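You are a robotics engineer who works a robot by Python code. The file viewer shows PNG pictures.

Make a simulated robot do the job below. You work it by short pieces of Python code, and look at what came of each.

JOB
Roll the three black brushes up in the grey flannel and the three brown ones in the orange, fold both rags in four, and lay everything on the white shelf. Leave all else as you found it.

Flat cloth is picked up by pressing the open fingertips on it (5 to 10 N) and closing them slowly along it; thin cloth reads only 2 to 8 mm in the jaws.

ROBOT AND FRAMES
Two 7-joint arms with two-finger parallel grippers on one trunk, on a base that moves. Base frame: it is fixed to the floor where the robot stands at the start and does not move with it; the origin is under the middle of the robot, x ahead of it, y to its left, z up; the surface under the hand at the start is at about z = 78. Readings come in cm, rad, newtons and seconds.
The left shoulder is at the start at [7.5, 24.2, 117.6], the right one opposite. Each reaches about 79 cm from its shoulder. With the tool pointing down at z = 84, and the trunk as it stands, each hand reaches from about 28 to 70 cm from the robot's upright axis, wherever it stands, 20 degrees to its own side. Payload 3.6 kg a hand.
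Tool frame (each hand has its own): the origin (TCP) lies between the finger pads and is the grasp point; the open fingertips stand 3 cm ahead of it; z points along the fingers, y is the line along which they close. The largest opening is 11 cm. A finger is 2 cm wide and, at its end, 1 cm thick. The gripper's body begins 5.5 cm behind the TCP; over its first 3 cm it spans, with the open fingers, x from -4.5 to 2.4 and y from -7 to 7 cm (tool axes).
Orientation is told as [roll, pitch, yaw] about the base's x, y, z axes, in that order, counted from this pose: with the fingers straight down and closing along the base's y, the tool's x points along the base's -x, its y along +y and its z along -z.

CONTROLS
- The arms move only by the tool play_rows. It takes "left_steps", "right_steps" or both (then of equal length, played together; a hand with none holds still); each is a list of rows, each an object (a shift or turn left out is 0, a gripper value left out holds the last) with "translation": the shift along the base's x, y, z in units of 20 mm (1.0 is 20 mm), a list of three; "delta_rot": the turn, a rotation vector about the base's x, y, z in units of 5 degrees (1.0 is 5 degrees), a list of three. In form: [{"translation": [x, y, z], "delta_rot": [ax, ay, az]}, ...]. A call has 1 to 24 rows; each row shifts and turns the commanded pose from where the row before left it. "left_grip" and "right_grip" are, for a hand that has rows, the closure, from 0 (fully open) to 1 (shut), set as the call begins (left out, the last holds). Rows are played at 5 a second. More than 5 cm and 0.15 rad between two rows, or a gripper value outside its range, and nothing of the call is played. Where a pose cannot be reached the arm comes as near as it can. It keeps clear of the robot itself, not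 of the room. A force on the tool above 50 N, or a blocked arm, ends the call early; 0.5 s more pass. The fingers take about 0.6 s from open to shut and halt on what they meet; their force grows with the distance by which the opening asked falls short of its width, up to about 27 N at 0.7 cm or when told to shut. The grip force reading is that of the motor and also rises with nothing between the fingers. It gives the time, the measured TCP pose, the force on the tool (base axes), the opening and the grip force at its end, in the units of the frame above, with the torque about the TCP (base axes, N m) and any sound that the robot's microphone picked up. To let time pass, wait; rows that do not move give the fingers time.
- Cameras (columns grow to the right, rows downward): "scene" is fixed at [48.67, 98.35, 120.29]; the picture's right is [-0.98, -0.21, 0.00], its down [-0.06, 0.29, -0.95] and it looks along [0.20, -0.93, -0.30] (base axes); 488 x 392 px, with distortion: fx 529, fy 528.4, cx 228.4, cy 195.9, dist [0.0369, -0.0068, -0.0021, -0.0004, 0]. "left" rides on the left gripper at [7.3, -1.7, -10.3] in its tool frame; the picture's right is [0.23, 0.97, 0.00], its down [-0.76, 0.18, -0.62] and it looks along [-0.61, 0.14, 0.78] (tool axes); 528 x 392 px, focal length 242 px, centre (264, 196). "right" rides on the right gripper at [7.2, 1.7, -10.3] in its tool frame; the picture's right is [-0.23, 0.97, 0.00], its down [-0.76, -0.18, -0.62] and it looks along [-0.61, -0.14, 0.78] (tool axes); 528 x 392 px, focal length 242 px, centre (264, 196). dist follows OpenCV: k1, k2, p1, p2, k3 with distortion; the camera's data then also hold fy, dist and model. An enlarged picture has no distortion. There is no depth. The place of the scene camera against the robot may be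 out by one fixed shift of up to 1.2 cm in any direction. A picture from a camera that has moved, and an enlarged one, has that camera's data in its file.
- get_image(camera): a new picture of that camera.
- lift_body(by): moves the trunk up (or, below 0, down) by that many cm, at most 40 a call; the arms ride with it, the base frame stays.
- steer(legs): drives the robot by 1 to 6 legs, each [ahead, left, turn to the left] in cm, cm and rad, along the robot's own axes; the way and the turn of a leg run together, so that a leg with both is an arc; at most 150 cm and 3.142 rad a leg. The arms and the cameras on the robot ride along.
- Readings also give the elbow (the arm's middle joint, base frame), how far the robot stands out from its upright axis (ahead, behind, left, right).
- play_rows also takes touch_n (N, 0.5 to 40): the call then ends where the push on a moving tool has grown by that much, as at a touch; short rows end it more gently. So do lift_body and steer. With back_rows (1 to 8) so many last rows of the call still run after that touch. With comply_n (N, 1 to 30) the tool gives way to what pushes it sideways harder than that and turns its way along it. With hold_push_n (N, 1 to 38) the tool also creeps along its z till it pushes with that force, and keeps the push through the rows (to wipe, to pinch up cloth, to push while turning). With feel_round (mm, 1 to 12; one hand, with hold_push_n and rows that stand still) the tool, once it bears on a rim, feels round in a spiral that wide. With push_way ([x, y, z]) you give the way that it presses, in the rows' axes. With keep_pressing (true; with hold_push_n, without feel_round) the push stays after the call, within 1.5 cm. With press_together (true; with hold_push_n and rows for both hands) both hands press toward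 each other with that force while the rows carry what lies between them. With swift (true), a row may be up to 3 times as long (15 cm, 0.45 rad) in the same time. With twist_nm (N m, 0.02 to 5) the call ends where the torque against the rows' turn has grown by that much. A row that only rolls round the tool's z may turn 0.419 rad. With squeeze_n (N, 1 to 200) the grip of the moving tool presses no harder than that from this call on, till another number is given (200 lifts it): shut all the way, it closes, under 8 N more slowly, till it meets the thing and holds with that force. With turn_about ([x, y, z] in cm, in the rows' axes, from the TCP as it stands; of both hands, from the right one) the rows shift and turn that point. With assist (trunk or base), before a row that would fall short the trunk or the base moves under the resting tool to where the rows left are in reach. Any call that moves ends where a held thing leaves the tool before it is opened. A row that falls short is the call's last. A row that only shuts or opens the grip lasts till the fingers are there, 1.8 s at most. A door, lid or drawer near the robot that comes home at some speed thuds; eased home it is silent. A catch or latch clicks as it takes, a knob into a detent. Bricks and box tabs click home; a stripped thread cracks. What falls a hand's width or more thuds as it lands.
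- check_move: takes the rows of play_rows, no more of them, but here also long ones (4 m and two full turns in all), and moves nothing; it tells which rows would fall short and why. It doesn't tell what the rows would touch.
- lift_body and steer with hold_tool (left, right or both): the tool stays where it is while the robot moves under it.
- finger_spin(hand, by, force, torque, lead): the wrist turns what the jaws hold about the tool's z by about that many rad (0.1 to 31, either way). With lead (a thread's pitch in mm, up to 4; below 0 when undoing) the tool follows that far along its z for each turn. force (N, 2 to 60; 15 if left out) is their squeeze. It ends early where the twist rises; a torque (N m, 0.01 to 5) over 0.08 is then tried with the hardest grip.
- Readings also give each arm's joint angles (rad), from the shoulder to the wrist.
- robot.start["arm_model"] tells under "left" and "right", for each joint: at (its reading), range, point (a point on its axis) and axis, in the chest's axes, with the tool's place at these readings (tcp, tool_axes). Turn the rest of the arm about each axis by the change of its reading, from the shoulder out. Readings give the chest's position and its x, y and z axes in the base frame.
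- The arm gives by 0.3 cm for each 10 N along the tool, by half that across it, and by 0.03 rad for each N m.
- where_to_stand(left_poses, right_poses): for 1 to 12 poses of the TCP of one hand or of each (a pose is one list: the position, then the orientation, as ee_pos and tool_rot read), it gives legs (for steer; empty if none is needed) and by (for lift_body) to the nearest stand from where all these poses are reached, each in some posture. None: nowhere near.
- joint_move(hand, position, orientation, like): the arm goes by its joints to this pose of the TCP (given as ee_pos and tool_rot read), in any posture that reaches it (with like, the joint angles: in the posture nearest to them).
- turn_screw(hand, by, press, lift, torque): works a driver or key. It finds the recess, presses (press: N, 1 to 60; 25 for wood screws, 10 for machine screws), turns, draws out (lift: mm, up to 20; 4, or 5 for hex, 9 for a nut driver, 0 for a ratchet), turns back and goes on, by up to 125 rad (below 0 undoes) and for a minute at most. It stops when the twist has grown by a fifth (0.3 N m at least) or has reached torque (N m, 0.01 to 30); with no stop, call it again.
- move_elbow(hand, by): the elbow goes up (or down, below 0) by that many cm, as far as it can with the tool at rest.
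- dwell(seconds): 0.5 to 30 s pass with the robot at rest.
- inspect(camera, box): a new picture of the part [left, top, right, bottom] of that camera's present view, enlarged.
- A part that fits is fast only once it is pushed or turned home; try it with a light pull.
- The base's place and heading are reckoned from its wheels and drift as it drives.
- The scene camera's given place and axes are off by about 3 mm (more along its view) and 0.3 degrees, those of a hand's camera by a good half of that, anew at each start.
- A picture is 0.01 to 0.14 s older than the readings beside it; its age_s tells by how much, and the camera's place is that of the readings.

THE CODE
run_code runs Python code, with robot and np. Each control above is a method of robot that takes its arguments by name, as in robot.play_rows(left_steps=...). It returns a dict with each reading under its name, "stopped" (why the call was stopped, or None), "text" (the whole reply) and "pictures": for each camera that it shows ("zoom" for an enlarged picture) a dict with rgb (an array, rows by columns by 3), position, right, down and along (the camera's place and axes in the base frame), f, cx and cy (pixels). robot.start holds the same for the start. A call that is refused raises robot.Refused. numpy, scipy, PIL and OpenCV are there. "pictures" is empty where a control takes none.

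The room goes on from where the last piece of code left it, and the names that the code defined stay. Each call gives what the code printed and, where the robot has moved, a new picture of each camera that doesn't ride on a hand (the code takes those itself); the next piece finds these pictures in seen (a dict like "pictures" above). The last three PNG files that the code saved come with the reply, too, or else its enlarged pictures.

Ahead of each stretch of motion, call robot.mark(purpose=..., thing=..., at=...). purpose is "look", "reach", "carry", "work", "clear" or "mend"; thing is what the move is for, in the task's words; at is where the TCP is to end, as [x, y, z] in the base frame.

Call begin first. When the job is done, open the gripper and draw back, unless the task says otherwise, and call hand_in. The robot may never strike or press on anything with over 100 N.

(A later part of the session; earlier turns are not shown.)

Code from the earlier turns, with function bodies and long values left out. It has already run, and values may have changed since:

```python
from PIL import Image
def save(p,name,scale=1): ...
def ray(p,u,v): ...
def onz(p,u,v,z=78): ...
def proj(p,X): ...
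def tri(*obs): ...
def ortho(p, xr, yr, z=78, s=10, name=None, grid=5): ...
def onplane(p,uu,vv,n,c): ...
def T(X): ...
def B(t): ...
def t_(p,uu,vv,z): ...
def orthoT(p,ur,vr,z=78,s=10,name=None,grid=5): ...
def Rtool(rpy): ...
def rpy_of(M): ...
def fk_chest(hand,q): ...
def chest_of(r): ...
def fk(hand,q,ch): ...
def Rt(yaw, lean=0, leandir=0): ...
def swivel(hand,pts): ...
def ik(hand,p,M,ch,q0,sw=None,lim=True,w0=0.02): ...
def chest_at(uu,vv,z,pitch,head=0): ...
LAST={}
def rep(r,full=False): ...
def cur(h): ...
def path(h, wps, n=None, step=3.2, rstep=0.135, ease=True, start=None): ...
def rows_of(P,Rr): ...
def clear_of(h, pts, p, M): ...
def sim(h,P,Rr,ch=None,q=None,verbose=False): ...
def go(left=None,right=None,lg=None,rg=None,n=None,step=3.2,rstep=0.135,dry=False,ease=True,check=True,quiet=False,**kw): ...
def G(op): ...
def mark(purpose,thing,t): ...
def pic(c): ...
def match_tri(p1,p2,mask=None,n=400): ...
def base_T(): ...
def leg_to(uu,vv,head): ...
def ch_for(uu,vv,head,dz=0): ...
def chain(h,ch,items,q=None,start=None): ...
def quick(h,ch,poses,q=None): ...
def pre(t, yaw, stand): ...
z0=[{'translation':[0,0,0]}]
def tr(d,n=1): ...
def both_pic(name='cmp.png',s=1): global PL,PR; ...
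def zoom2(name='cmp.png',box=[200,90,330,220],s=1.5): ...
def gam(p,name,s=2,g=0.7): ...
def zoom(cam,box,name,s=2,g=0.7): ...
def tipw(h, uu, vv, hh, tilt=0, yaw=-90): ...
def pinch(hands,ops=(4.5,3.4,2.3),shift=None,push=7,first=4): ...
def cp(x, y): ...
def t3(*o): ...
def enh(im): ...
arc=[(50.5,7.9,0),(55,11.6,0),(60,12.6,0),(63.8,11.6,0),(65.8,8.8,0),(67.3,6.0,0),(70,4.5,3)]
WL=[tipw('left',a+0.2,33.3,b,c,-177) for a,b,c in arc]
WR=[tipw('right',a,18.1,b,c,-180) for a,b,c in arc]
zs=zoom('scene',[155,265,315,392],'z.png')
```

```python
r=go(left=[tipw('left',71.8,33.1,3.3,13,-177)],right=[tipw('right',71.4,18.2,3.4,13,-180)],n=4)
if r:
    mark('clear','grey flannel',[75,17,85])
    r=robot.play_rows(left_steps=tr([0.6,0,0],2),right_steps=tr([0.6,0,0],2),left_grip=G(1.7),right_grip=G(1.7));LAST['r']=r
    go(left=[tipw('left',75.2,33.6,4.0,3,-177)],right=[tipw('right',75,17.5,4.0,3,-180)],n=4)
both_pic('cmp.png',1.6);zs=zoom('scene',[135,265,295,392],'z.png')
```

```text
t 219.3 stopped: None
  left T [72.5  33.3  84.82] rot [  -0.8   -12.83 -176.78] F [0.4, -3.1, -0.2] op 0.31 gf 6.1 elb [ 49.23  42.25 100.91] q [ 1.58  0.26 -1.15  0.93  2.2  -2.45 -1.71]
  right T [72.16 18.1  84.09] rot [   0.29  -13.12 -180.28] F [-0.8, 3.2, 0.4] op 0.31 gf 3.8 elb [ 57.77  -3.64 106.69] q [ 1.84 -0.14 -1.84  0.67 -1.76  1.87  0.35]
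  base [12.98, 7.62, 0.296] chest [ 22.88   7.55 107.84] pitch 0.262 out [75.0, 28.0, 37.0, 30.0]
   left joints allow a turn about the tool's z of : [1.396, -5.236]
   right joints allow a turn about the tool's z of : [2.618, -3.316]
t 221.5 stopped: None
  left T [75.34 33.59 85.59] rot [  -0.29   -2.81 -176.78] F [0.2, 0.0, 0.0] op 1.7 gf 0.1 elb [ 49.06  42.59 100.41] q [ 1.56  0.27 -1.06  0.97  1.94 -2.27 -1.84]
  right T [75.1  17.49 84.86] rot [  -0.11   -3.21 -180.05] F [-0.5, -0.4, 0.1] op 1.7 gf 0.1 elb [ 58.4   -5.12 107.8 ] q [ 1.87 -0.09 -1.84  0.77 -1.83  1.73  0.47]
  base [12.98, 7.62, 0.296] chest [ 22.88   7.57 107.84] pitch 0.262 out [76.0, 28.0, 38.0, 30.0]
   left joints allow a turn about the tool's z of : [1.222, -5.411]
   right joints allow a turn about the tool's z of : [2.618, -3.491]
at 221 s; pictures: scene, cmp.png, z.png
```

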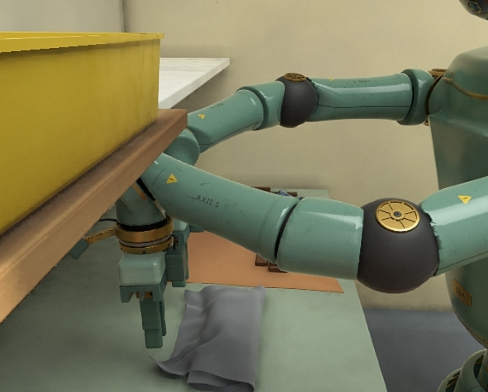

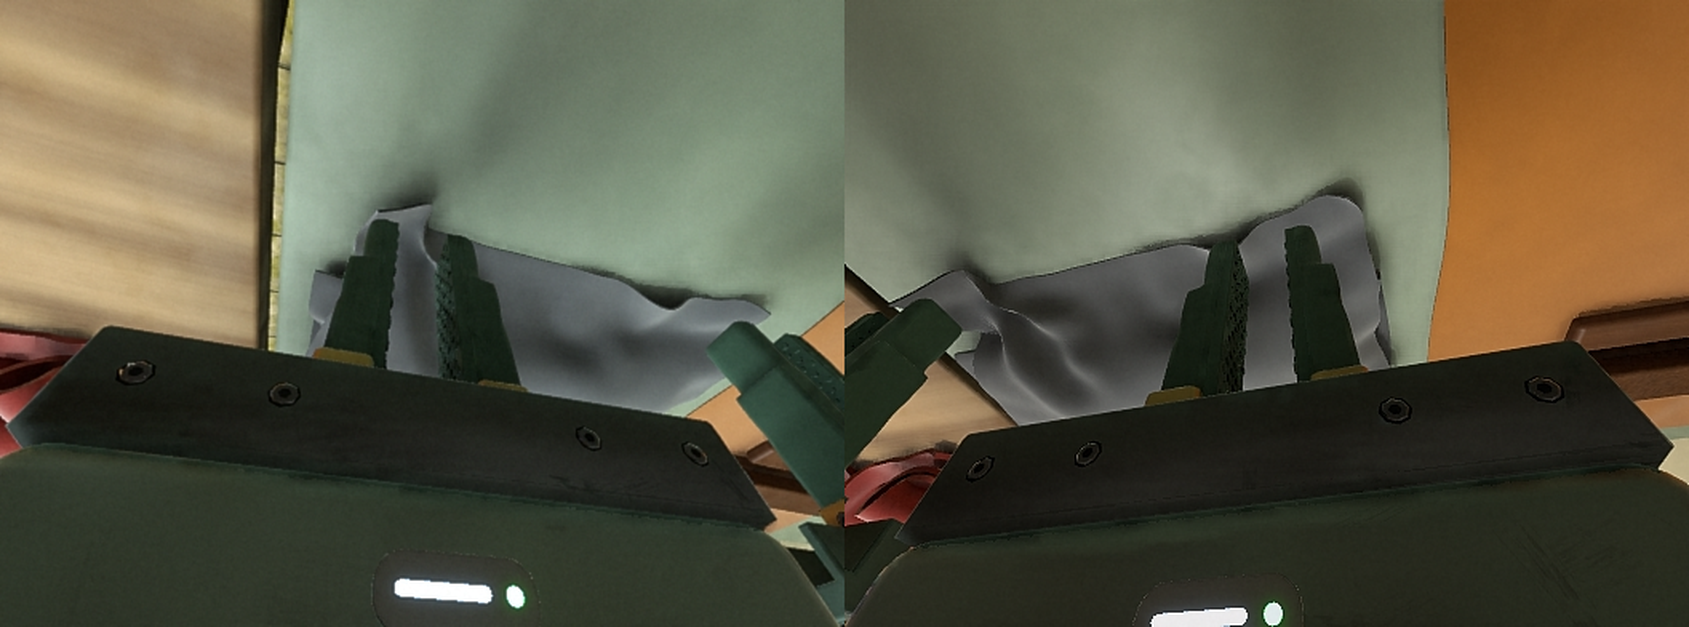

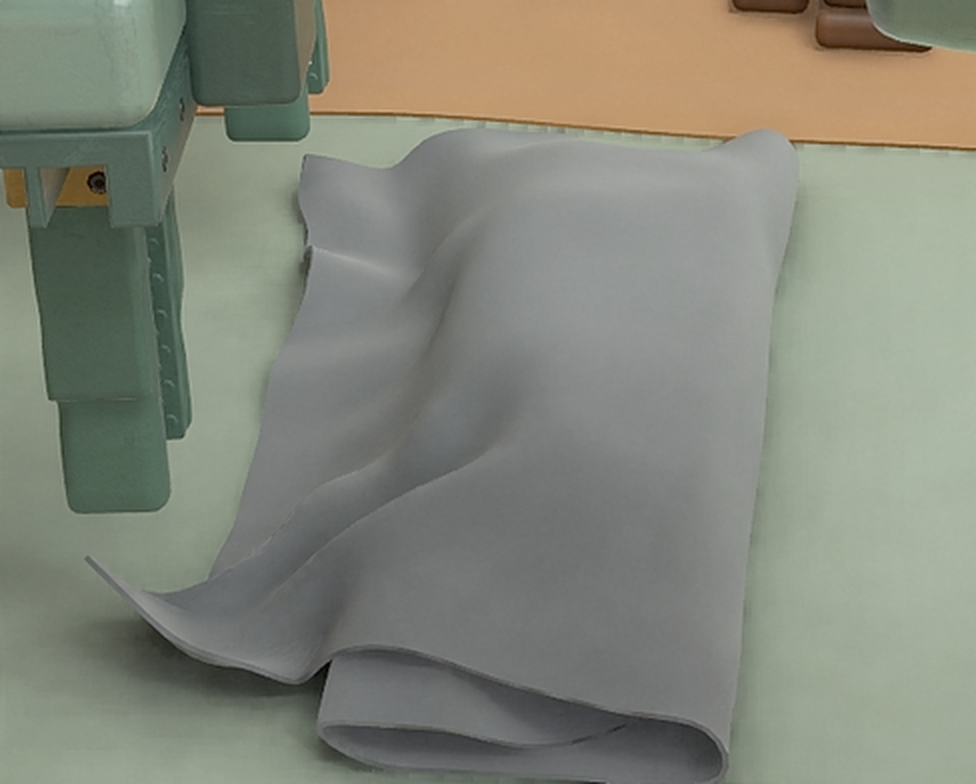

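```python
WL=[([72,31,86],Rt(-150)),([66,25.3,87],Rt(-90))]
WR=[([73,8,85.3],None),([68,-20,87],Rt(-180)),([66.3,-43.3,85.5],Rt(-180))]
go(left=WL,right=WR,dry=True)
go(right=WR,dry=2,step=9)
```

```text
rows 21
left sim: err 0.00 shelf 1.4 wall 75.3 end q [ 1.71  0.44 -1.44  1.6   2.13 -2.03  0.08] elb [ 47.4   47.38 103.94] sw 82
right sim: err 0.00 shelf 1.1 wall 2.5 end q [ 2.22  1.56 -2.05  1.58 -2.12  1.78 -0.36] elb [ 37.61 -46.01 107.24] sw 94
check: every row is in reach
rows 14
[75.1  17.49 84.86] [ 1.87 -0.09 -1.84  0.76 -1.83  1.73  0.46] elb [ 58.32  -5.   107.74] sw 105 e 0.00 shelf 1.4 wall 43.5
[74.57 15.18 84.96] [ 1.89  0.02 -1.83  0.94 -1.84  1.71  0.54] elb [ 59.34  -8.37 108.37] sw 105 e 0.00 shelf 1.3 wall 40.1
[73.53 10.56 85.17] [ 1.92  0.21 -1.83  1.2  -1.86  1.68  0.62] elb [ 60.17 -14.06 109.21] sw 104 e 0.00 shelf 1.1 wall 34.4
[72.59  5.92 85.42] [ 1.94  0.37 -1.84  1.39 -1.88  1.66  0.67] elb [ 60.01 -19.1  109.84] sw 104 e 0.00 shelf 1.2 wall 29.4
[71.65  1.28 85.75] [ 1.97  0.52 -1.85  1.56 -1.9   1.65  0.68] elb [ 59.11 -23.8  110.39] sw 104 e 0.00 shelf 1.5 wall 24.7
[70.72 -3.37 86.12] [ 2.    0.67 -1.87  1.69 -1.92  1.64  0.67] elb [ 57.56 -28.18 110.84] sw 103 e 0.00 shelf 1.5 wall 20.3
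[69.84 -8.02 86.49] [ 2.04  0.81 -1.9   1.79 -1.94  1.64  0.62] elb [ 55.42 -32.22 111.13] sw 103 e 0.00 shelf 1.6 wall 16.3
[ 69.03 -12.69  86.79] [ 2.07  0.95 -1.93  1.86 -1.97  1.65  0.55] elb [ 52.8  -35.85 111.17] sw 102 e 0.00 shelf 1.9 wall 12.6
[ 68.33 -17.36  86.97] [ 2.11  1.09 -1.96  1.91 -2.    1.67  0.46] elb [ 49.83 -38.98 110.92] sw 101 e 0.00 shelf 2.4 wall 9.5
[ 67.77 -22.06  86.99] [ 2.15  1.21 -2.    1.92 -2.03  1.69  0.33] elb [ 46.77 -41.49 110.35] sw 99 e 0.00 shelf 2.8 wall 7.0
[ 67.29 -26.76  86.86] [ 2.18  1.33 -2.02  1.89 -2.06  1.73  0.19] elb [ 43.87 -43.36 109.58] sw 98 e 0.00 shelf 3.3 wall 5.1
[ 66.9  -31.47  86.61] [ 2.2   1.42 -2.03  1.84 -2.09  1.76  0.03] elb [ 41.32 -44.66 108.72] sw 96 e 0.00 shelf 3.7 wall 3.8
[ 66.59 -36.19  86.24] [ 2.21  1.5  -2.04  1.76 -2.11  1.78 -0.12] elb [ 39.31 -45.47 107.95] sw 95 e 0.00 shelf 4.2 wall 3.0
[ 66.37 -40.93  85.77] [ 2.21  1.54 -2.04  1.65 -2.12  1.78 -0.28] elb [ 37.98 -45.9  107.4 ] sw 94 e 0.00 shelf 4.7 wall 2.6
[ 66.3 -43.3  85.5] [ 2.21  1.56 -2.04  1.58 -2.12  1.78 -0.36] elb [ 37.61 -46.01 107.24] sw 94 e 0.00 shelf 4.9 wall 2.5
right sim: err 0.00 shelf 1.1 wall 2.5 end q [ 2.21  1.56 -2.04  1.58 -2.12  1.78 -0.36] elb [ 37.61 -46.01 107.24] sw 94
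check: every row is in reach
at 221 s; pictures: scene
```

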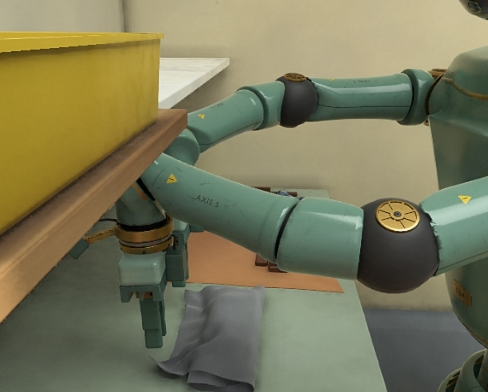

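```python
mark('reach','thin brown brush',[64.3,-43.4,85.3])
WL=[([71,31,86.2],Rt(-150)),([66,25.3,87],Rt(-90))]
r=go(left=WL,right=[([71,4,85.3],None),([68,-12,86.3],None)],lg=G(9.5),rg=G(3.6))
r=robot.move_elbow(hand='right',by=-10);rep(r)
WR=[([66,-26,87.2],Rt(-180)),([64.6,-38,86.8],None),([64.3,-43.4,85.0],Rt(-180))]
go(right=WR,dry=True)
PL=pic('left');gam(PL,'left.png')
b=orthoT(PL,(54,78),(8,42),z=80.2,s=32,grid=1);Image.fromarray(enh(b)).save('o.png')
```

```text
t 224.5 stopped: None
  left T [65.98 25.27 87.03] rot [  0.    -0.11 -89.98] F [0.3, 0.0, 0.2] op 9.45 gf 0.0 elb [ 47.34  47.42 103.89] q [ 1.7   0.45 -1.43  1.61  2.13 -2.04  0.09]
  right T [ 68.04 -12.12  86.27] rot [  -0.4    -3.21 -180.05] F [-0.1, 0.1, 0.4] op 3.6 gf 0.1 elb [ 53.01 -35.71 110.89] q [ 2.05  0.94 -1.92  1.87 -1.95  1.67  0.56]
  base [12.98, 7.62, 0.296] chest [ 22.87   7.54 107.84] pitch 0.262 out [61.0, 28.0, 42.0, 55.0]
   left joints allow a turn about the tool's z of : [3.491, -3.665]
   right joints allow a turn about the tool's z of : [2.967, -3.491]
t 225.8 stopped: None
  left T [66.05 25.28 86.97] rot [  0.    -0.17 -90.1 ] F [0.5, -0.2, -0.1] op 9.45 gf 0.1 elb [ 47.32  47.42 103.8 ] q [ 1.7   0.44 -1.43  1.61  2.13 -2.04  0.08]
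  right T [ 68.08 -12.1   86.25] rot [  -0.29   -3.21 -179.99] F [-0.3, 0.0, 0.3] op 3.6 gf 0.1 elb [ 52.51 -35.63 101.12] q [ 1.48  0.94 -1.17  1.87 -2.46  2.19  0.3 ]
  base [12.98, 7.62, 0.296] chest [ 22.92   7.54 107.82] pitch 0.262 out [61.0, 28.0, 42.0, 55.0]
rows 11
right sim: err 0.00 shelf 2.5 wall 2.0 end q [ 1.3   1.63 -1.17  1.66 -2.08  1.72 -0.32] elb [ 35.78 -46.52 107.86] sw 97
check: every row is in reach
at 226 s; pictures: scene, left.png, o.png
```

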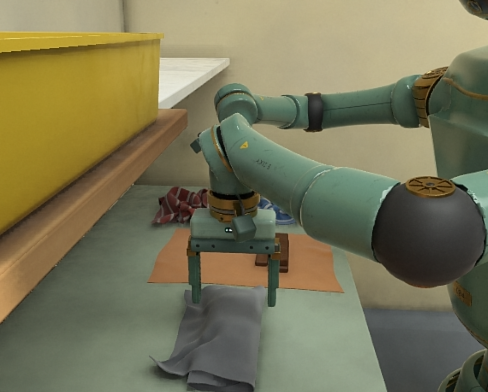

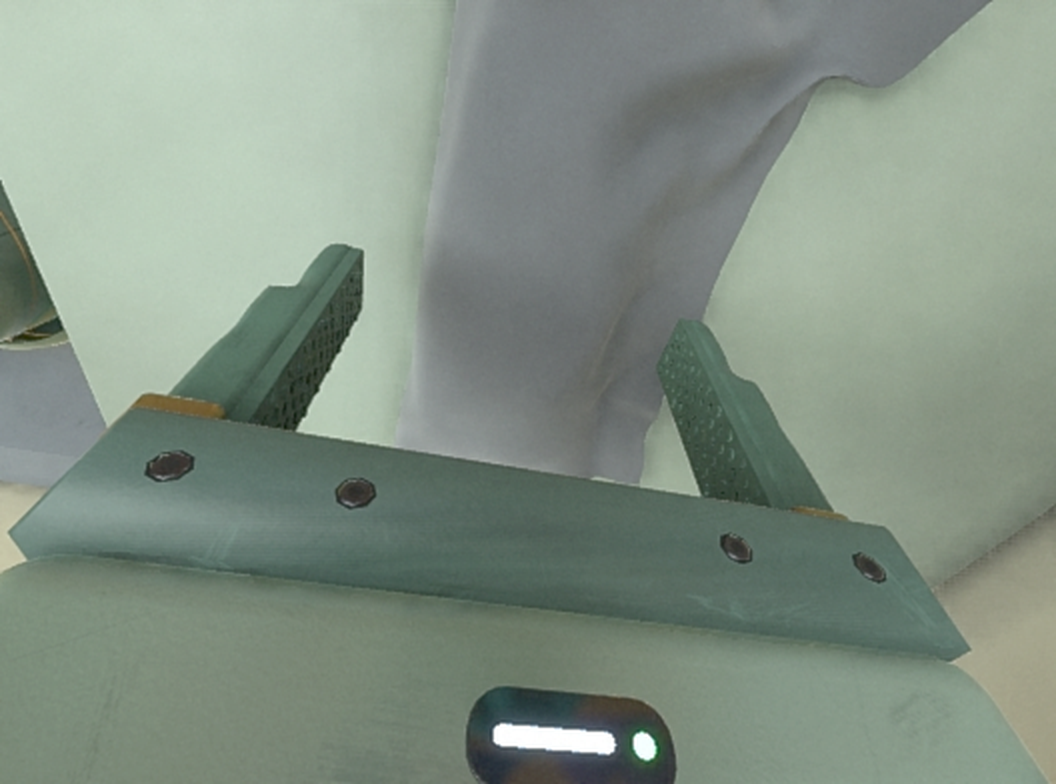

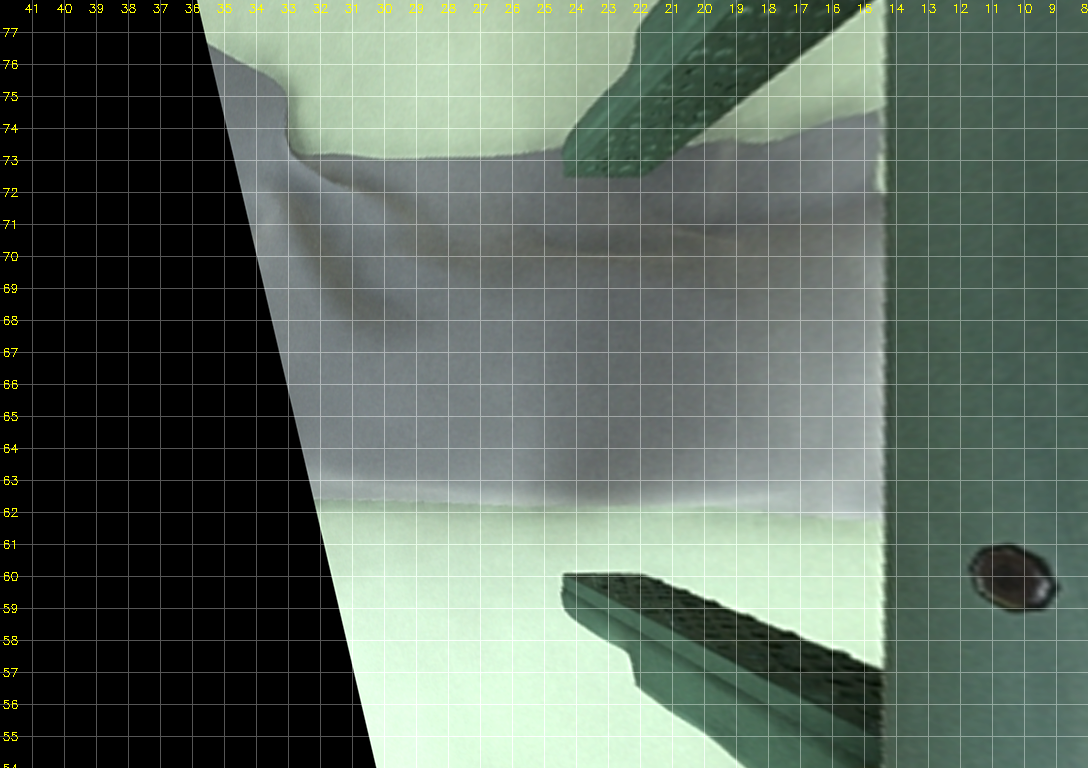

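```python
mark('work','grey roll',[66,25,82])
r=go(left=[([66.05,25.0,83.4],Rt(-91))],n=3,quiet=True)
r=go(left=[([66.05,25.0,81.95],Rt(-91))],n=3,touch_n=3,ease=False)
r=robot.play_rows(left_steps=z0,left_grip=1.0,squeeze_n=13);rep(r)
if 5.8<r['left_opening']<7.8:
    go(left=[([65.3,25,88.0],Rt(-90))],step=1.6)
PL=pic('left');gam(PL,'left.png');zs=zoom('scene',[145,255,305,392],'z.png')
```

```text
t 228.1 stopped: None
  left T [66.11 25.06 81.99] rot [ -0.11  -0.17 -91.13] F [0.1, -0.1, 0.2] op 9.45 gf 0.0 elb [ 47.07  46.95 100.6 ] q [ 1.59  0.43 -1.43  1.58  2.   -1.97  0.01]
  right T [ 68.06 -12.09  86.25] rot [  -0.23   -3.21 -179.99] F [-0.3, -0.2, 0.1] op 3.6 gf 0.1 elb [ 52.51 -35.55 101.2 ] q [ 1.48  0.93 -1.18  1.87 -2.46  2.19  0.3 ]
  base [12.98, 7.62, 0.296] chest [ 22.89   7.54 107.83] pitch 0.262 out [61.0, 28.0, 41.0, 55.0]
   left joints allow a turn about the tool's z of : [3.316, -3.491]
t 229.9 stopped: None
  left T [66.11 25.04 82.  ] rot [  0.29  -0.11 -91.07] F [0.2, -0.3, 1.3] op 6.09 gf 10.9 elb [ 46.96  46.95 100.5 ] q [ 1.59  0.43 -1.43  1.58  1.99 -1.96  0.01]
  right T [ 68.06 -12.08  86.25] rot [  -0.23   -3.21 -179.99] F [-0.4, -0.3, 0.3] op 3.6 gf 0.0 elb [ 52.51 -35.55 101.2 ] q [ 1.48  0.93 -1.18  1.87 -2.46  2.19  0.3 ]
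  base [12.98, 7.62, 0.296] chest [ 22.89   7.54 107.83] pitch 0.262 out [61.0, 28.0, 41.0, 55.0]
   left_mean force : [0.09, -0.17, 0.43]
   right_mean force : [-0.36, -0.23, 0.17]
   left joints allow a turn about the tool's z of : [3.316, -3.491]
t 231.4 stopped: None
  left T [65.25 25.04 88.01] rot [ -0.11  -0.11 -90.1 ] F [-0.1, -0.5, -0.5] op 6.05 gf 13.2 elb [ 47.28  47.72 104.7 ] q [ 1.73  0.45 -1.44  1.64  2.17 -2.04  0.12]
  right T [ 68.07 -12.08  86.25] rot [  -0.23   -3.21 -179.99] F [-0.4, -0.3, 0.1] op 3.6 gf 0.1 elb [ 52.51 -35.55 101.2 ] q [ 1.48  0.93 -1.18  1.87 -2.46  2.19  0.3 ]
  base [12.98, 7.62, 0.296] chest [ 22.89   7.54 107.83] pitch 0.262 out [61.0, 28.0, 42.0, 55.0]
   left joints allow a turn about the tool's z of : [3.491, -3.665]
at 232 s; pictures: scene, left.png, z.png
```

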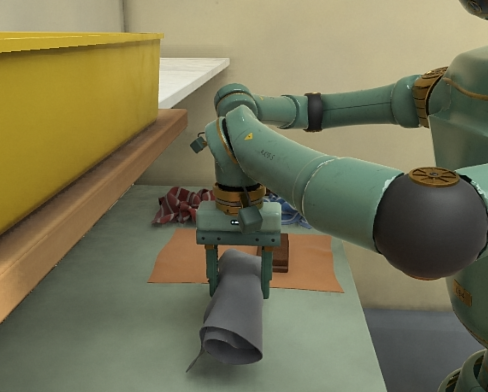

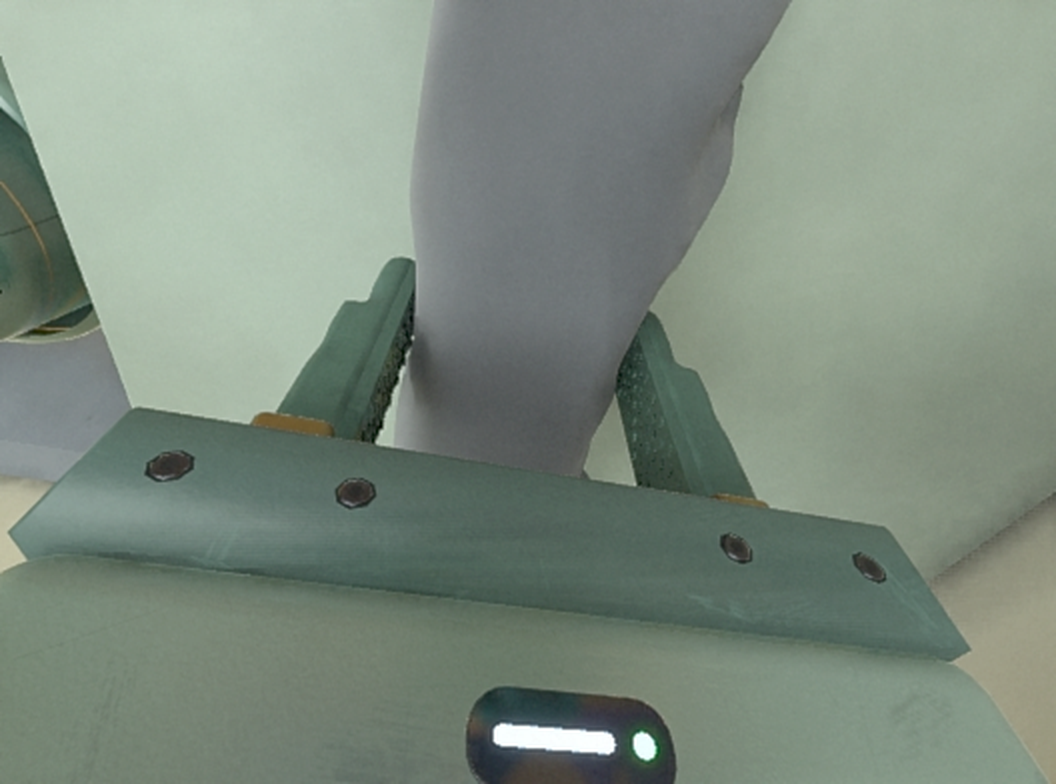

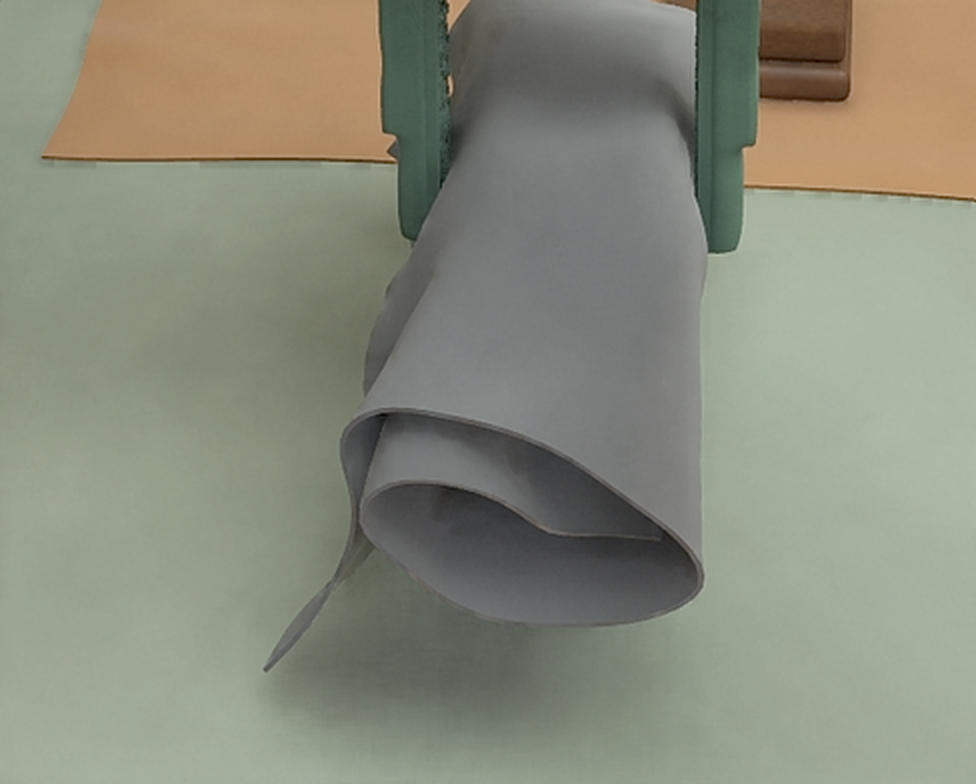

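```python
go(left=[([66,25,85.9],None),([69,25,84.4],None),([73,25,83.2],None),([75.3,25,82.6],Rt(-90))],step=1.3)
PL=pic('left');gam(PL,'left.png');zs=zoom('scene',[95,265,255,392],'z.png')
```

```text
t 237.2 stopped: None
  left T [75.33 24.99 82.61] rot [  0.11   0.11 -89.69] F [-0.1, -0.2, -0.8] op 6.05 gf 13.0 elb [ 50.22  39.53 101.3 ] q [ 1.62  0.17 -1.34  1.    1.93 -1.97 -0.3 ]
  right T [ 68.07 -12.08  86.25] rot [  -0.23   -3.21 -179.99] F [-0.4, -0.4, 0.2] op 3.6 gf 0.0 elb [ 52.51 -35.55 101.2 ] q [ 1.48  0.93 -1.18  1.87 -2.46  2.19  0.3 ]
  base [12.98, 7.62, 0.296] chest [ 22.89   7.53 107.87] pitch 0.262 out [70.0, 28.0, 34.0, 55.0]
   left joints allow a turn about the tool's z of : [2.793, -3.665]
at 237 s; pictures: scene, left.png, z.png
```

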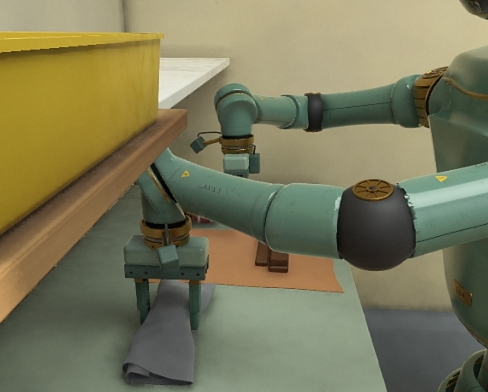

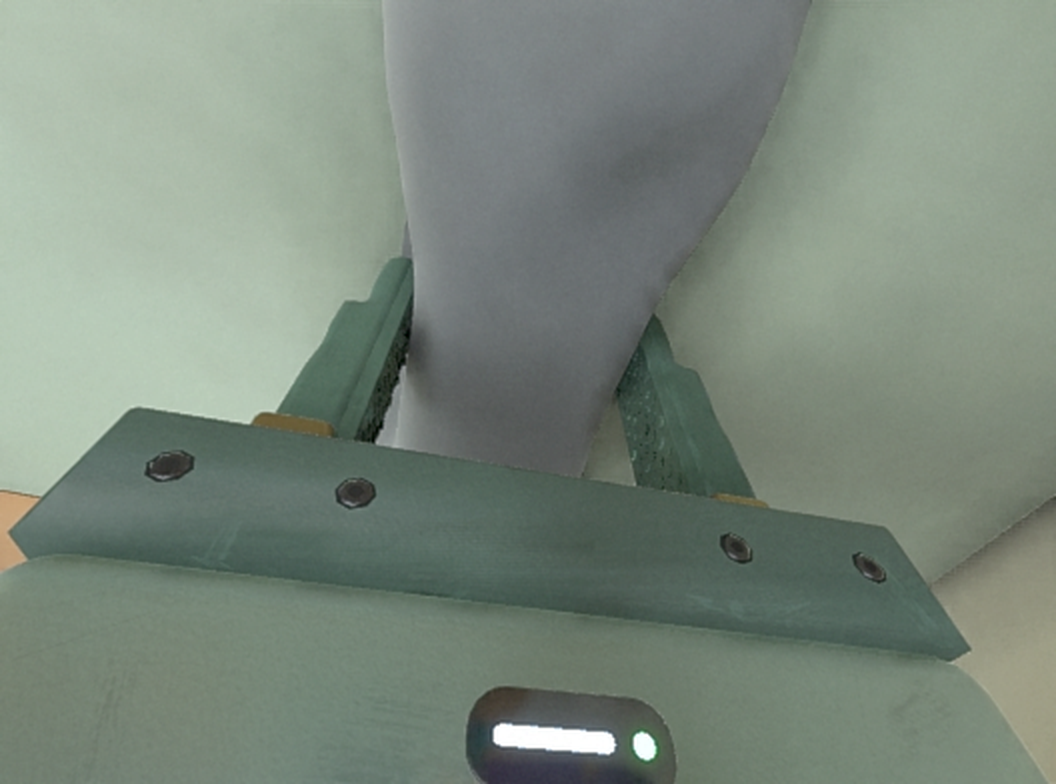

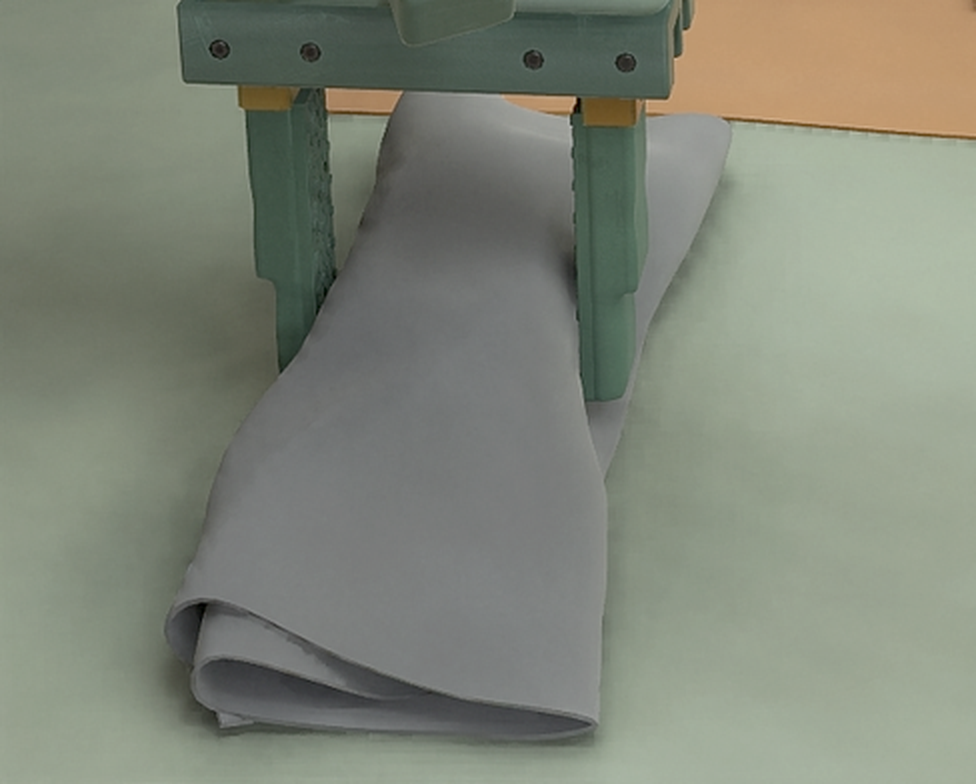

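```python
import inspect
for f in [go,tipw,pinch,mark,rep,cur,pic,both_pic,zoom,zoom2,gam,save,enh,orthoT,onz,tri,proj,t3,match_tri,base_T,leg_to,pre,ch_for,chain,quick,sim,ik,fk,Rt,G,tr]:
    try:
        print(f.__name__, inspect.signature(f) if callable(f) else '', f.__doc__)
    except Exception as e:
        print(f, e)
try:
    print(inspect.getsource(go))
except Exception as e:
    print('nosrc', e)
rep(LAST['r'])
print(LAST['r']['text'])
p=pic('scene'); gam(p,'s.png')
p=pic('left'); gam(p,'l.png')
p=pic('right'); gam(p,'r.png')
```

```text
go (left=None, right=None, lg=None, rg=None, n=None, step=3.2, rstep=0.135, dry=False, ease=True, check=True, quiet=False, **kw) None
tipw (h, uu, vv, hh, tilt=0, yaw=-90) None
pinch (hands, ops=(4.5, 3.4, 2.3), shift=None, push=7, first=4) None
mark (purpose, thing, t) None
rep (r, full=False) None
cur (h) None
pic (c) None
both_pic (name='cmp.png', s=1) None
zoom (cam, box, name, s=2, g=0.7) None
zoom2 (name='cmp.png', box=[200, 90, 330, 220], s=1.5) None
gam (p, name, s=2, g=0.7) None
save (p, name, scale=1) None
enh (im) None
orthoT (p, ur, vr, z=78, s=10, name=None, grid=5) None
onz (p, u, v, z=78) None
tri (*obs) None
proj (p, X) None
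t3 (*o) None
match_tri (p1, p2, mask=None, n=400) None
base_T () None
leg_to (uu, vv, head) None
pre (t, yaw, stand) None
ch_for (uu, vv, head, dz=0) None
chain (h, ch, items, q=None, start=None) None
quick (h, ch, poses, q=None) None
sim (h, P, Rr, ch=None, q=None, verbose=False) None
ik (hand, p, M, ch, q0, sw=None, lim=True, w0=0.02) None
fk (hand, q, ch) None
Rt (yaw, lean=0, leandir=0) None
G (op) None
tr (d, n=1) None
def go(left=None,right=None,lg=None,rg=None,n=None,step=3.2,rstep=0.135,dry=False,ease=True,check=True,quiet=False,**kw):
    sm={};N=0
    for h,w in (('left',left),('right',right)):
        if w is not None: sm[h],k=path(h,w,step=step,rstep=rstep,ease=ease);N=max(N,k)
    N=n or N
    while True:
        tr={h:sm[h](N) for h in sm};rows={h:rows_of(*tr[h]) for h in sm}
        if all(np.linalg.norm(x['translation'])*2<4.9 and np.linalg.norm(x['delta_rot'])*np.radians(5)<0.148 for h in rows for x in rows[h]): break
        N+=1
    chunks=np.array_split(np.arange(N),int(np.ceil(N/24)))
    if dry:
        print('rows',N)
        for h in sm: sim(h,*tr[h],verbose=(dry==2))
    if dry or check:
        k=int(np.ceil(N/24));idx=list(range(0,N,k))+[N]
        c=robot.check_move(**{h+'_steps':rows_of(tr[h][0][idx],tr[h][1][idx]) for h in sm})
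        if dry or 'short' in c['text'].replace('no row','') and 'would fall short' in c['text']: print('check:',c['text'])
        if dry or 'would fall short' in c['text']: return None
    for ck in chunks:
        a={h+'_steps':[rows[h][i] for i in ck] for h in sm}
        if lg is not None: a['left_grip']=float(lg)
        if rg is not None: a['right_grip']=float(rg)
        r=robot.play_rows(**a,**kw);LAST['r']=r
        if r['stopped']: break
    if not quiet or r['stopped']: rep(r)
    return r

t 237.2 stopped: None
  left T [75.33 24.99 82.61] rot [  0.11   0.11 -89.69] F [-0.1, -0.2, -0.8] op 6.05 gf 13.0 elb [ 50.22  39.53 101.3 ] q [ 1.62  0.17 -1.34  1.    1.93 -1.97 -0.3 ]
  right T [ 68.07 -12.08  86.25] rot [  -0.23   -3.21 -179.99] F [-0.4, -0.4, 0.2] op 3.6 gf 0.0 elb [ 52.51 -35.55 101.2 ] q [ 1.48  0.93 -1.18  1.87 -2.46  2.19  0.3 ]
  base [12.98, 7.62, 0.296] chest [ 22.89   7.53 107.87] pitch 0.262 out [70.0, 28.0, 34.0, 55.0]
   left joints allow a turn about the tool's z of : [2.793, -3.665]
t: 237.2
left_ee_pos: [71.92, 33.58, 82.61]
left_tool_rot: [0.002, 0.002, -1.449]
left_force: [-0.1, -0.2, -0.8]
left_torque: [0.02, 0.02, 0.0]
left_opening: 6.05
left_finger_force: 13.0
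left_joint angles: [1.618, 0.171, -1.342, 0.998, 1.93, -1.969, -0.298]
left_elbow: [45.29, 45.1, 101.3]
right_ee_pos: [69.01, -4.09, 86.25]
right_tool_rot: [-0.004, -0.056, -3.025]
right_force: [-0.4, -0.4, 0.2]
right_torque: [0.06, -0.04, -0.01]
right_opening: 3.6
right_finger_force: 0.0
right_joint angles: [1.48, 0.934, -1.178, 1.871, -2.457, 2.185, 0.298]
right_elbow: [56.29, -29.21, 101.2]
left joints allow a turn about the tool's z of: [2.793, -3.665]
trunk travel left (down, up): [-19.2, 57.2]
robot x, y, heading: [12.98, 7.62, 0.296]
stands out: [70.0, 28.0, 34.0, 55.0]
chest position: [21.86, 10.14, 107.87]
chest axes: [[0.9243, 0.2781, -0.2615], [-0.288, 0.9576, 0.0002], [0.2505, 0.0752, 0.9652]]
at 237 s; pictures: s.png, l.png, r.png
```

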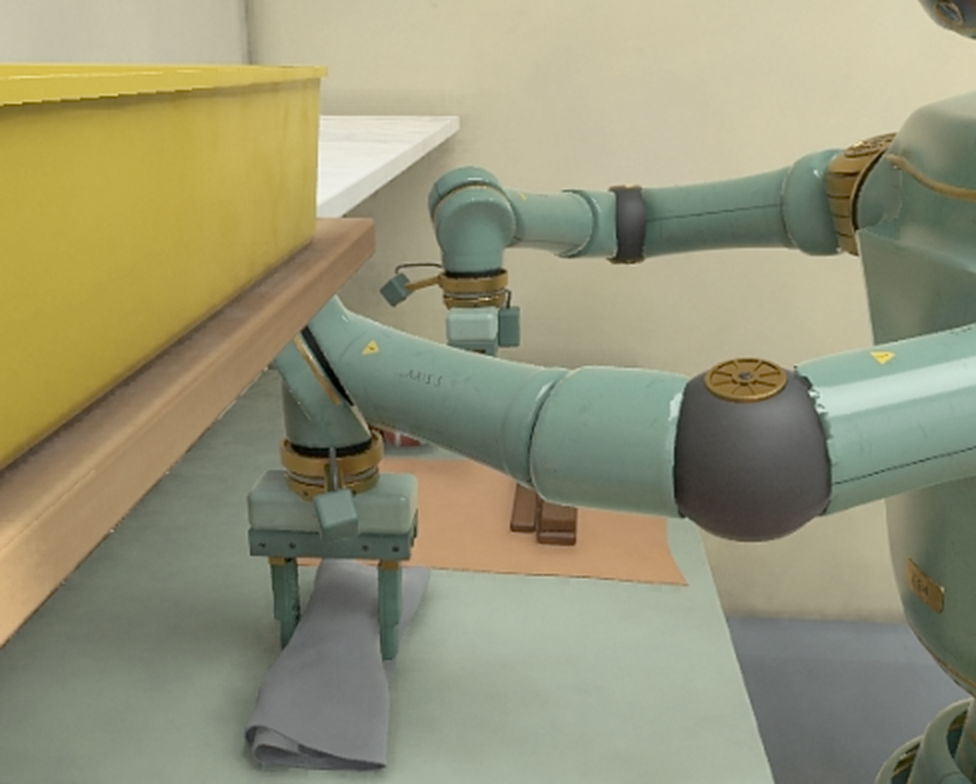

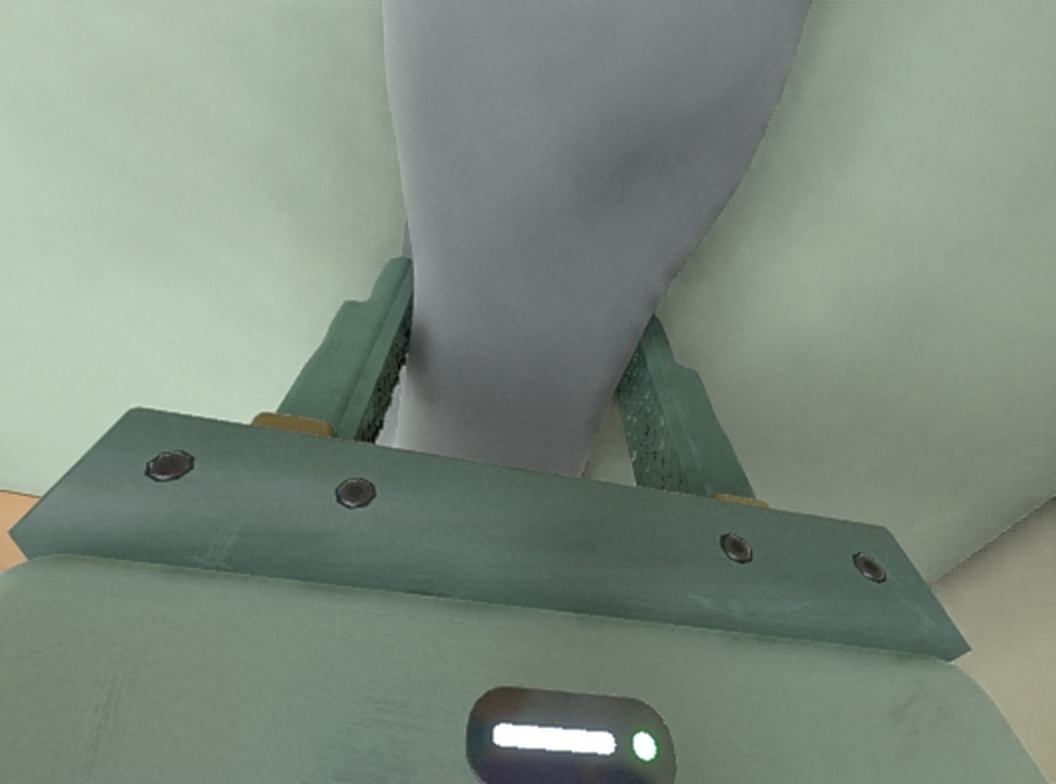

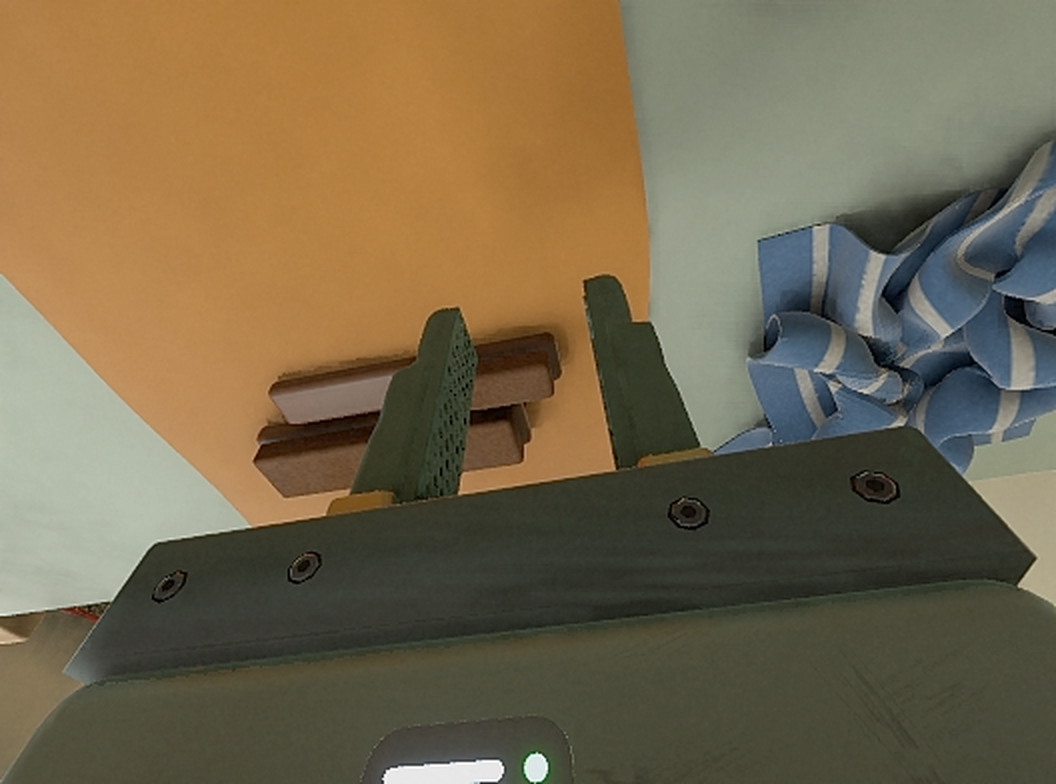

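```python
mark('carry','grey flannel roll',[75.3,25.0,82.0])
r=go(left=[([75.2,25.0,81.95],None)],n=2,touch_n=2.5)
mark('clear','grey flannel roll',[73,25.0,85.8])
r=robot.play_rows(left_steps=z0*2,left_grip=G(8.6));LAST['r']=r;rep(r)
p=pic('left'); gam(p,'l.png')
zoom('scene',[100,250,240,392],'z.png')
```

```text
t 238.3 stopped: stopped in row 2 (left hand): the force on the tool changed by as much as was asked; the commanded pose now lies on the row's line, as far along as the tool got
  left T [75.2  24.99 82.15] rot [  0.11   0.   -89.69] F [0.1, -0.2, 0.5] op 6.05 gf 13.2 elb [ 50.14  39.56 100.99] q [ 1.61  0.17 -1.34  1.    1.92 -1.96 -0.3 ]
  right T [ 68.06 -12.08  86.24] rot [  -0.23   -3.21 -179.99] F [-0.5, -0.3, 0.1] op 3.6 gf 0.0 elb [ 52.51 -35.55 101.2 ] q [ 1.48  0.93 -1.18  1.87 -2.46  2.19  0.3 ]
  base [12.98, 7.62, 0.296] chest [ 22.87   7.54 107.86] pitch 0.262 out [70.0, 28.0, 34.0, 55.0]
   left joints allow a turn about the tool's z of : [2.793, -3.491]
   stopped in row 2 (left hand) : the force on the tool changed by as much as was asked; the commanded pose now lies on the row's line, as far along as the tool got
t 239.1 stopped: None
  left T [75.22 24.98 82.07] rot [  0.11   0.11 -89.69] F [-0.2, -0.3, -0.1] op 8.53 gf 0.0 elb [ 50.14  39.56 100.99] q [ 1.61  0.17 -1.34  1.    1.92 -1.96 -0.3 ]
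  right T [ 68.07 -12.08  86.25] rot [  -0.23   -3.21 -179.99] F [-0.5, -0.4, 0.3] op 3.6 gf 0.0 elb [ 52.51 -35.55 101.2 ] q [ 1.48  0.93 -1.18  1.87 -2.46  2.19  0.3 ]
  base [12.98, 7.62, 0.296] chest [ 22.88   7.54 107.87] pitch 0.262 out [70.0, 28.0, 34.0, 55.0]
   left_mean force : [0.22, -0.26, 0.16]
   right_mean force : [-0.41, -0.35, 0.29]
   left joints allow a turn about the tool's z of : [2.793, -3.491]
at 239 s; pictures: scene, l.png, z.png
```

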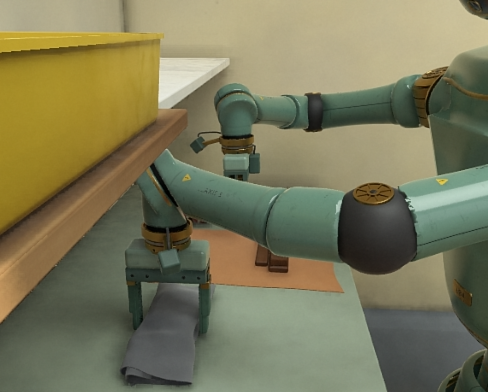

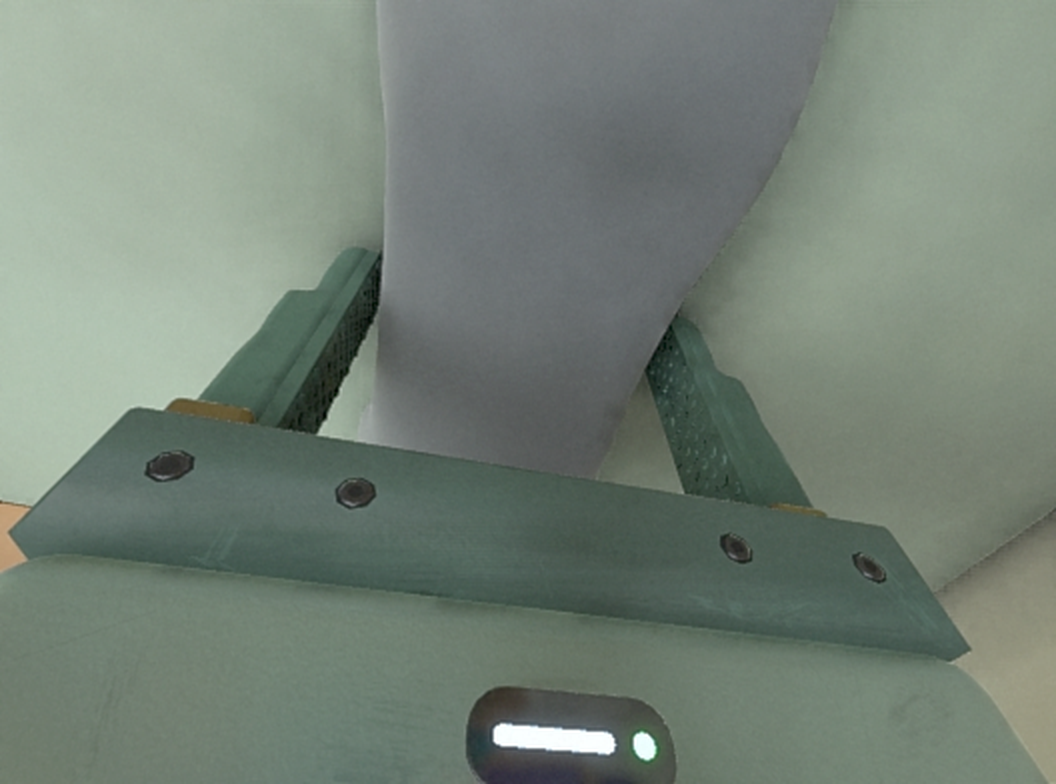

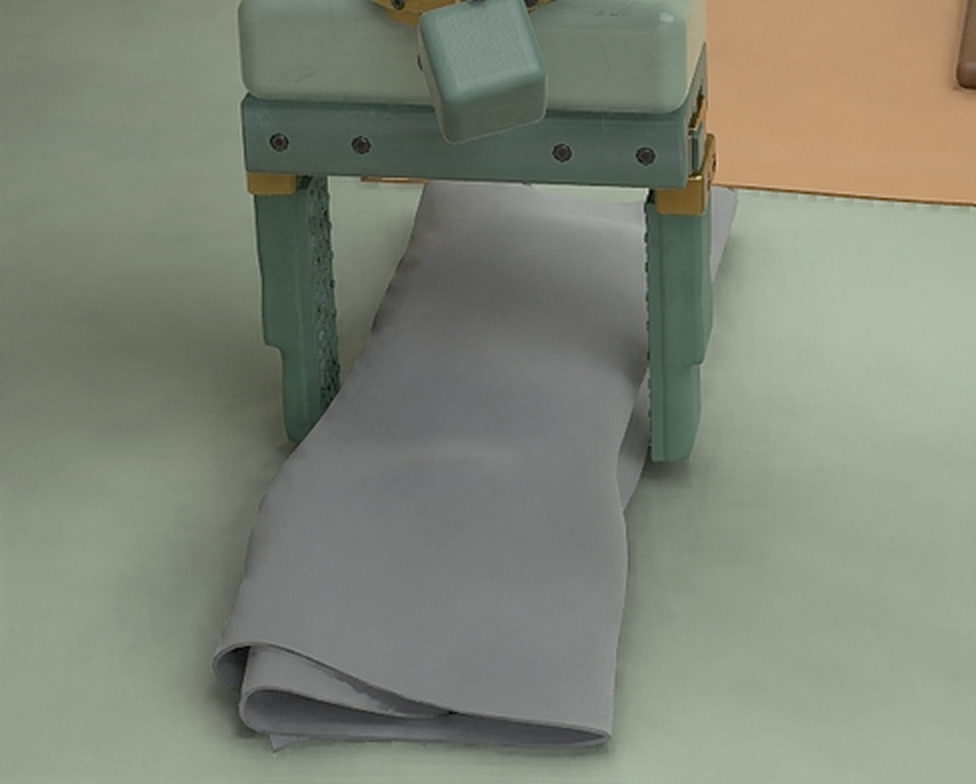

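```python
Lw=[([75.2,25,85.9],None),([70.5,24.5,86.6],Rt(-92)),([63,22,89],Rt(-120)),([55,17,90],Rt(-180))]
for ln in (6,12):
    Rw=[([66,-20,87.3],Rt(-180,-5,0)),([64.5,-34,87.3],Rt(-180,-ln,0)),([64.8,-43.3,86.5],Rt(-180,-ln,0))]
    go(left=Lw,right=Rw,dry=True)
go(right=Rw+[([65.5,-43.5,82.0],None)],dry=2)
```

```text
rows 16
left sim: err 0.00 shelf 1.1 wall 64.5 end q [ 1.61  0.33 -1.28  1.99  2.33 -2.35 -0.83] elb [ 48.59  44.18 101.38] sw 73
right sim: err 0.00 shelf 2.5 wall 2.6 end q [ 1.39  1.54 -1.17  1.56 -2.22  1.99 -0.46] elb [ 38.   -45.93 106.87] sw 92
check: every row is in reach
rows 16
left sim: err 0.00 shelf 1.1 wall 64.5 end q [ 1.61  0.33 -1.28  1.99  2.33 -2.35 -0.83] elb [ 48.59  44.18 101.38] sw 73
right sim: err 0.00 shelf 2.4 wall 3.2 end q [ 1.46  1.48 -1.23  1.47 -2.32  2.17 -0.58] elb [ 39.89 -45.27 106.21] sw 90
check: every row is in reach
rows 13
[ 68.07 -12.08  86.25] [ 1.48  0.93 -1.18  1.87 -2.46  2.18  0.3 ] elb [ 52.58 -35.56 101.2 ] sw 77 e 0.00 shelf 2.5 wall 12.9
[ 67.6  -13.51  86.52] [ 1.48  0.98 -1.17  1.89 -2.44  2.18  0.28] elb [ 51.74 -36.63 101.53] sw 78 e 0.00 shelf 2.5 wall 11.9
[ 66.73 -16.39  87.01] [ 1.47  1.07 -1.16  1.92 -2.41  2.18  0.23] elb [ 49.93 -38.63 102.25] sw 79 e 0.00 shelf 2.6 wall 9.9
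[ 66.09 -19.31  87.29] [ 1.46  1.15 -1.15  1.93 -2.38  2.17  0.17] elb [ 48.08 -40.35 102.96] sw 80 e 0.00 shelf 2.7 wall 8.2
[ 65.74 -22.29  87.3 ] [ 1.46  1.22 -1.15  1.91 -2.35  2.17  0.09] elb [ 46.43 -41.66 103.6 ] sw 82 e 0.00 shelf 2.7 wall 6.8
[ 65.4  -25.29  87.3 ] [ 1.45  1.28 -1.16  1.88 -2.32  2.17  0.  ] elb [ 44.9  -42.72 104.23] sw 84 e 0.00 shelf 2.6 wall 5.8
[ 65.08 -28.31  87.3 ] [ 1.46  1.34 -1.17  1.84 -2.31  2.18 -0.09] elb [ 43.53 -43.55 104.81] sw 85 e 0.00 shelf 2.5 wall 5.0
[ 64.77 -31.32  87.3 ] [ 1.46  1.38 -1.19  1.78 -2.3   2.19 -0.2 ] elb [ 42.36 -44.18 105.31] sw 86 e 0.00 shelf 2.5 wall 4.3
[ 64.47 -34.32  87.3 ] [ 1.47  1.42 -1.2   1.72 -2.31  2.21 -0.31] elb [ 41.38 -44.65 105.72] sw 88 e 0.00 shelf 2.4 wall 3.9
[ 64.34 -38.02  87.2 ] [ 1.46  1.46 -1.21  1.64 -2.31  2.19 -0.42] elb [ 40.24 -45.14 106.14] sw 89 e 0.00 shelf 2.6 wall 3.4
[ 64.46 -41.61  86.93] [ 1.46  1.48 -1.22  1.54 -2.32  2.18 -0.53] elb [ 39.72 -45.34 106.31] sw 90 e 0.00 shelf 2.7 wall 3.2
[ 64.8  -43.3   86.49] [ 1.46  1.48 -1.23  1.47 -2.32  2.17 -0.58] elb [ 39.9  -45.27 106.2 ] sw 90 e 0.00 shelf 2.8 wall 3.2
[ 65.26 -43.46  83.96] [ 1.41  1.45 -1.24  1.44 -2.27  2.06 -0.54] elb [ 40.47 -45.02 105.57] sw 92 e 0.00 shelf 4.7 wall 3.5
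[ 65.5 -43.5  82. ] [ 1.37  1.43 -1.25  1.41 -2.24  1.99 -0.51] elb [ 40.88 -44.81 105.03] sw 94 e 0.00 shelf 6.4 wall 3.7
right sim: err 0.00 shelf 2.4 wall 3.2 end q [ 1.37  1.43 -1.25  1.41 -2.24  1.99 -0.51] elb [ 40.88 -44.81 105.03] sw 94
check: every row is in reach
at 239 s; pictures: scene
```

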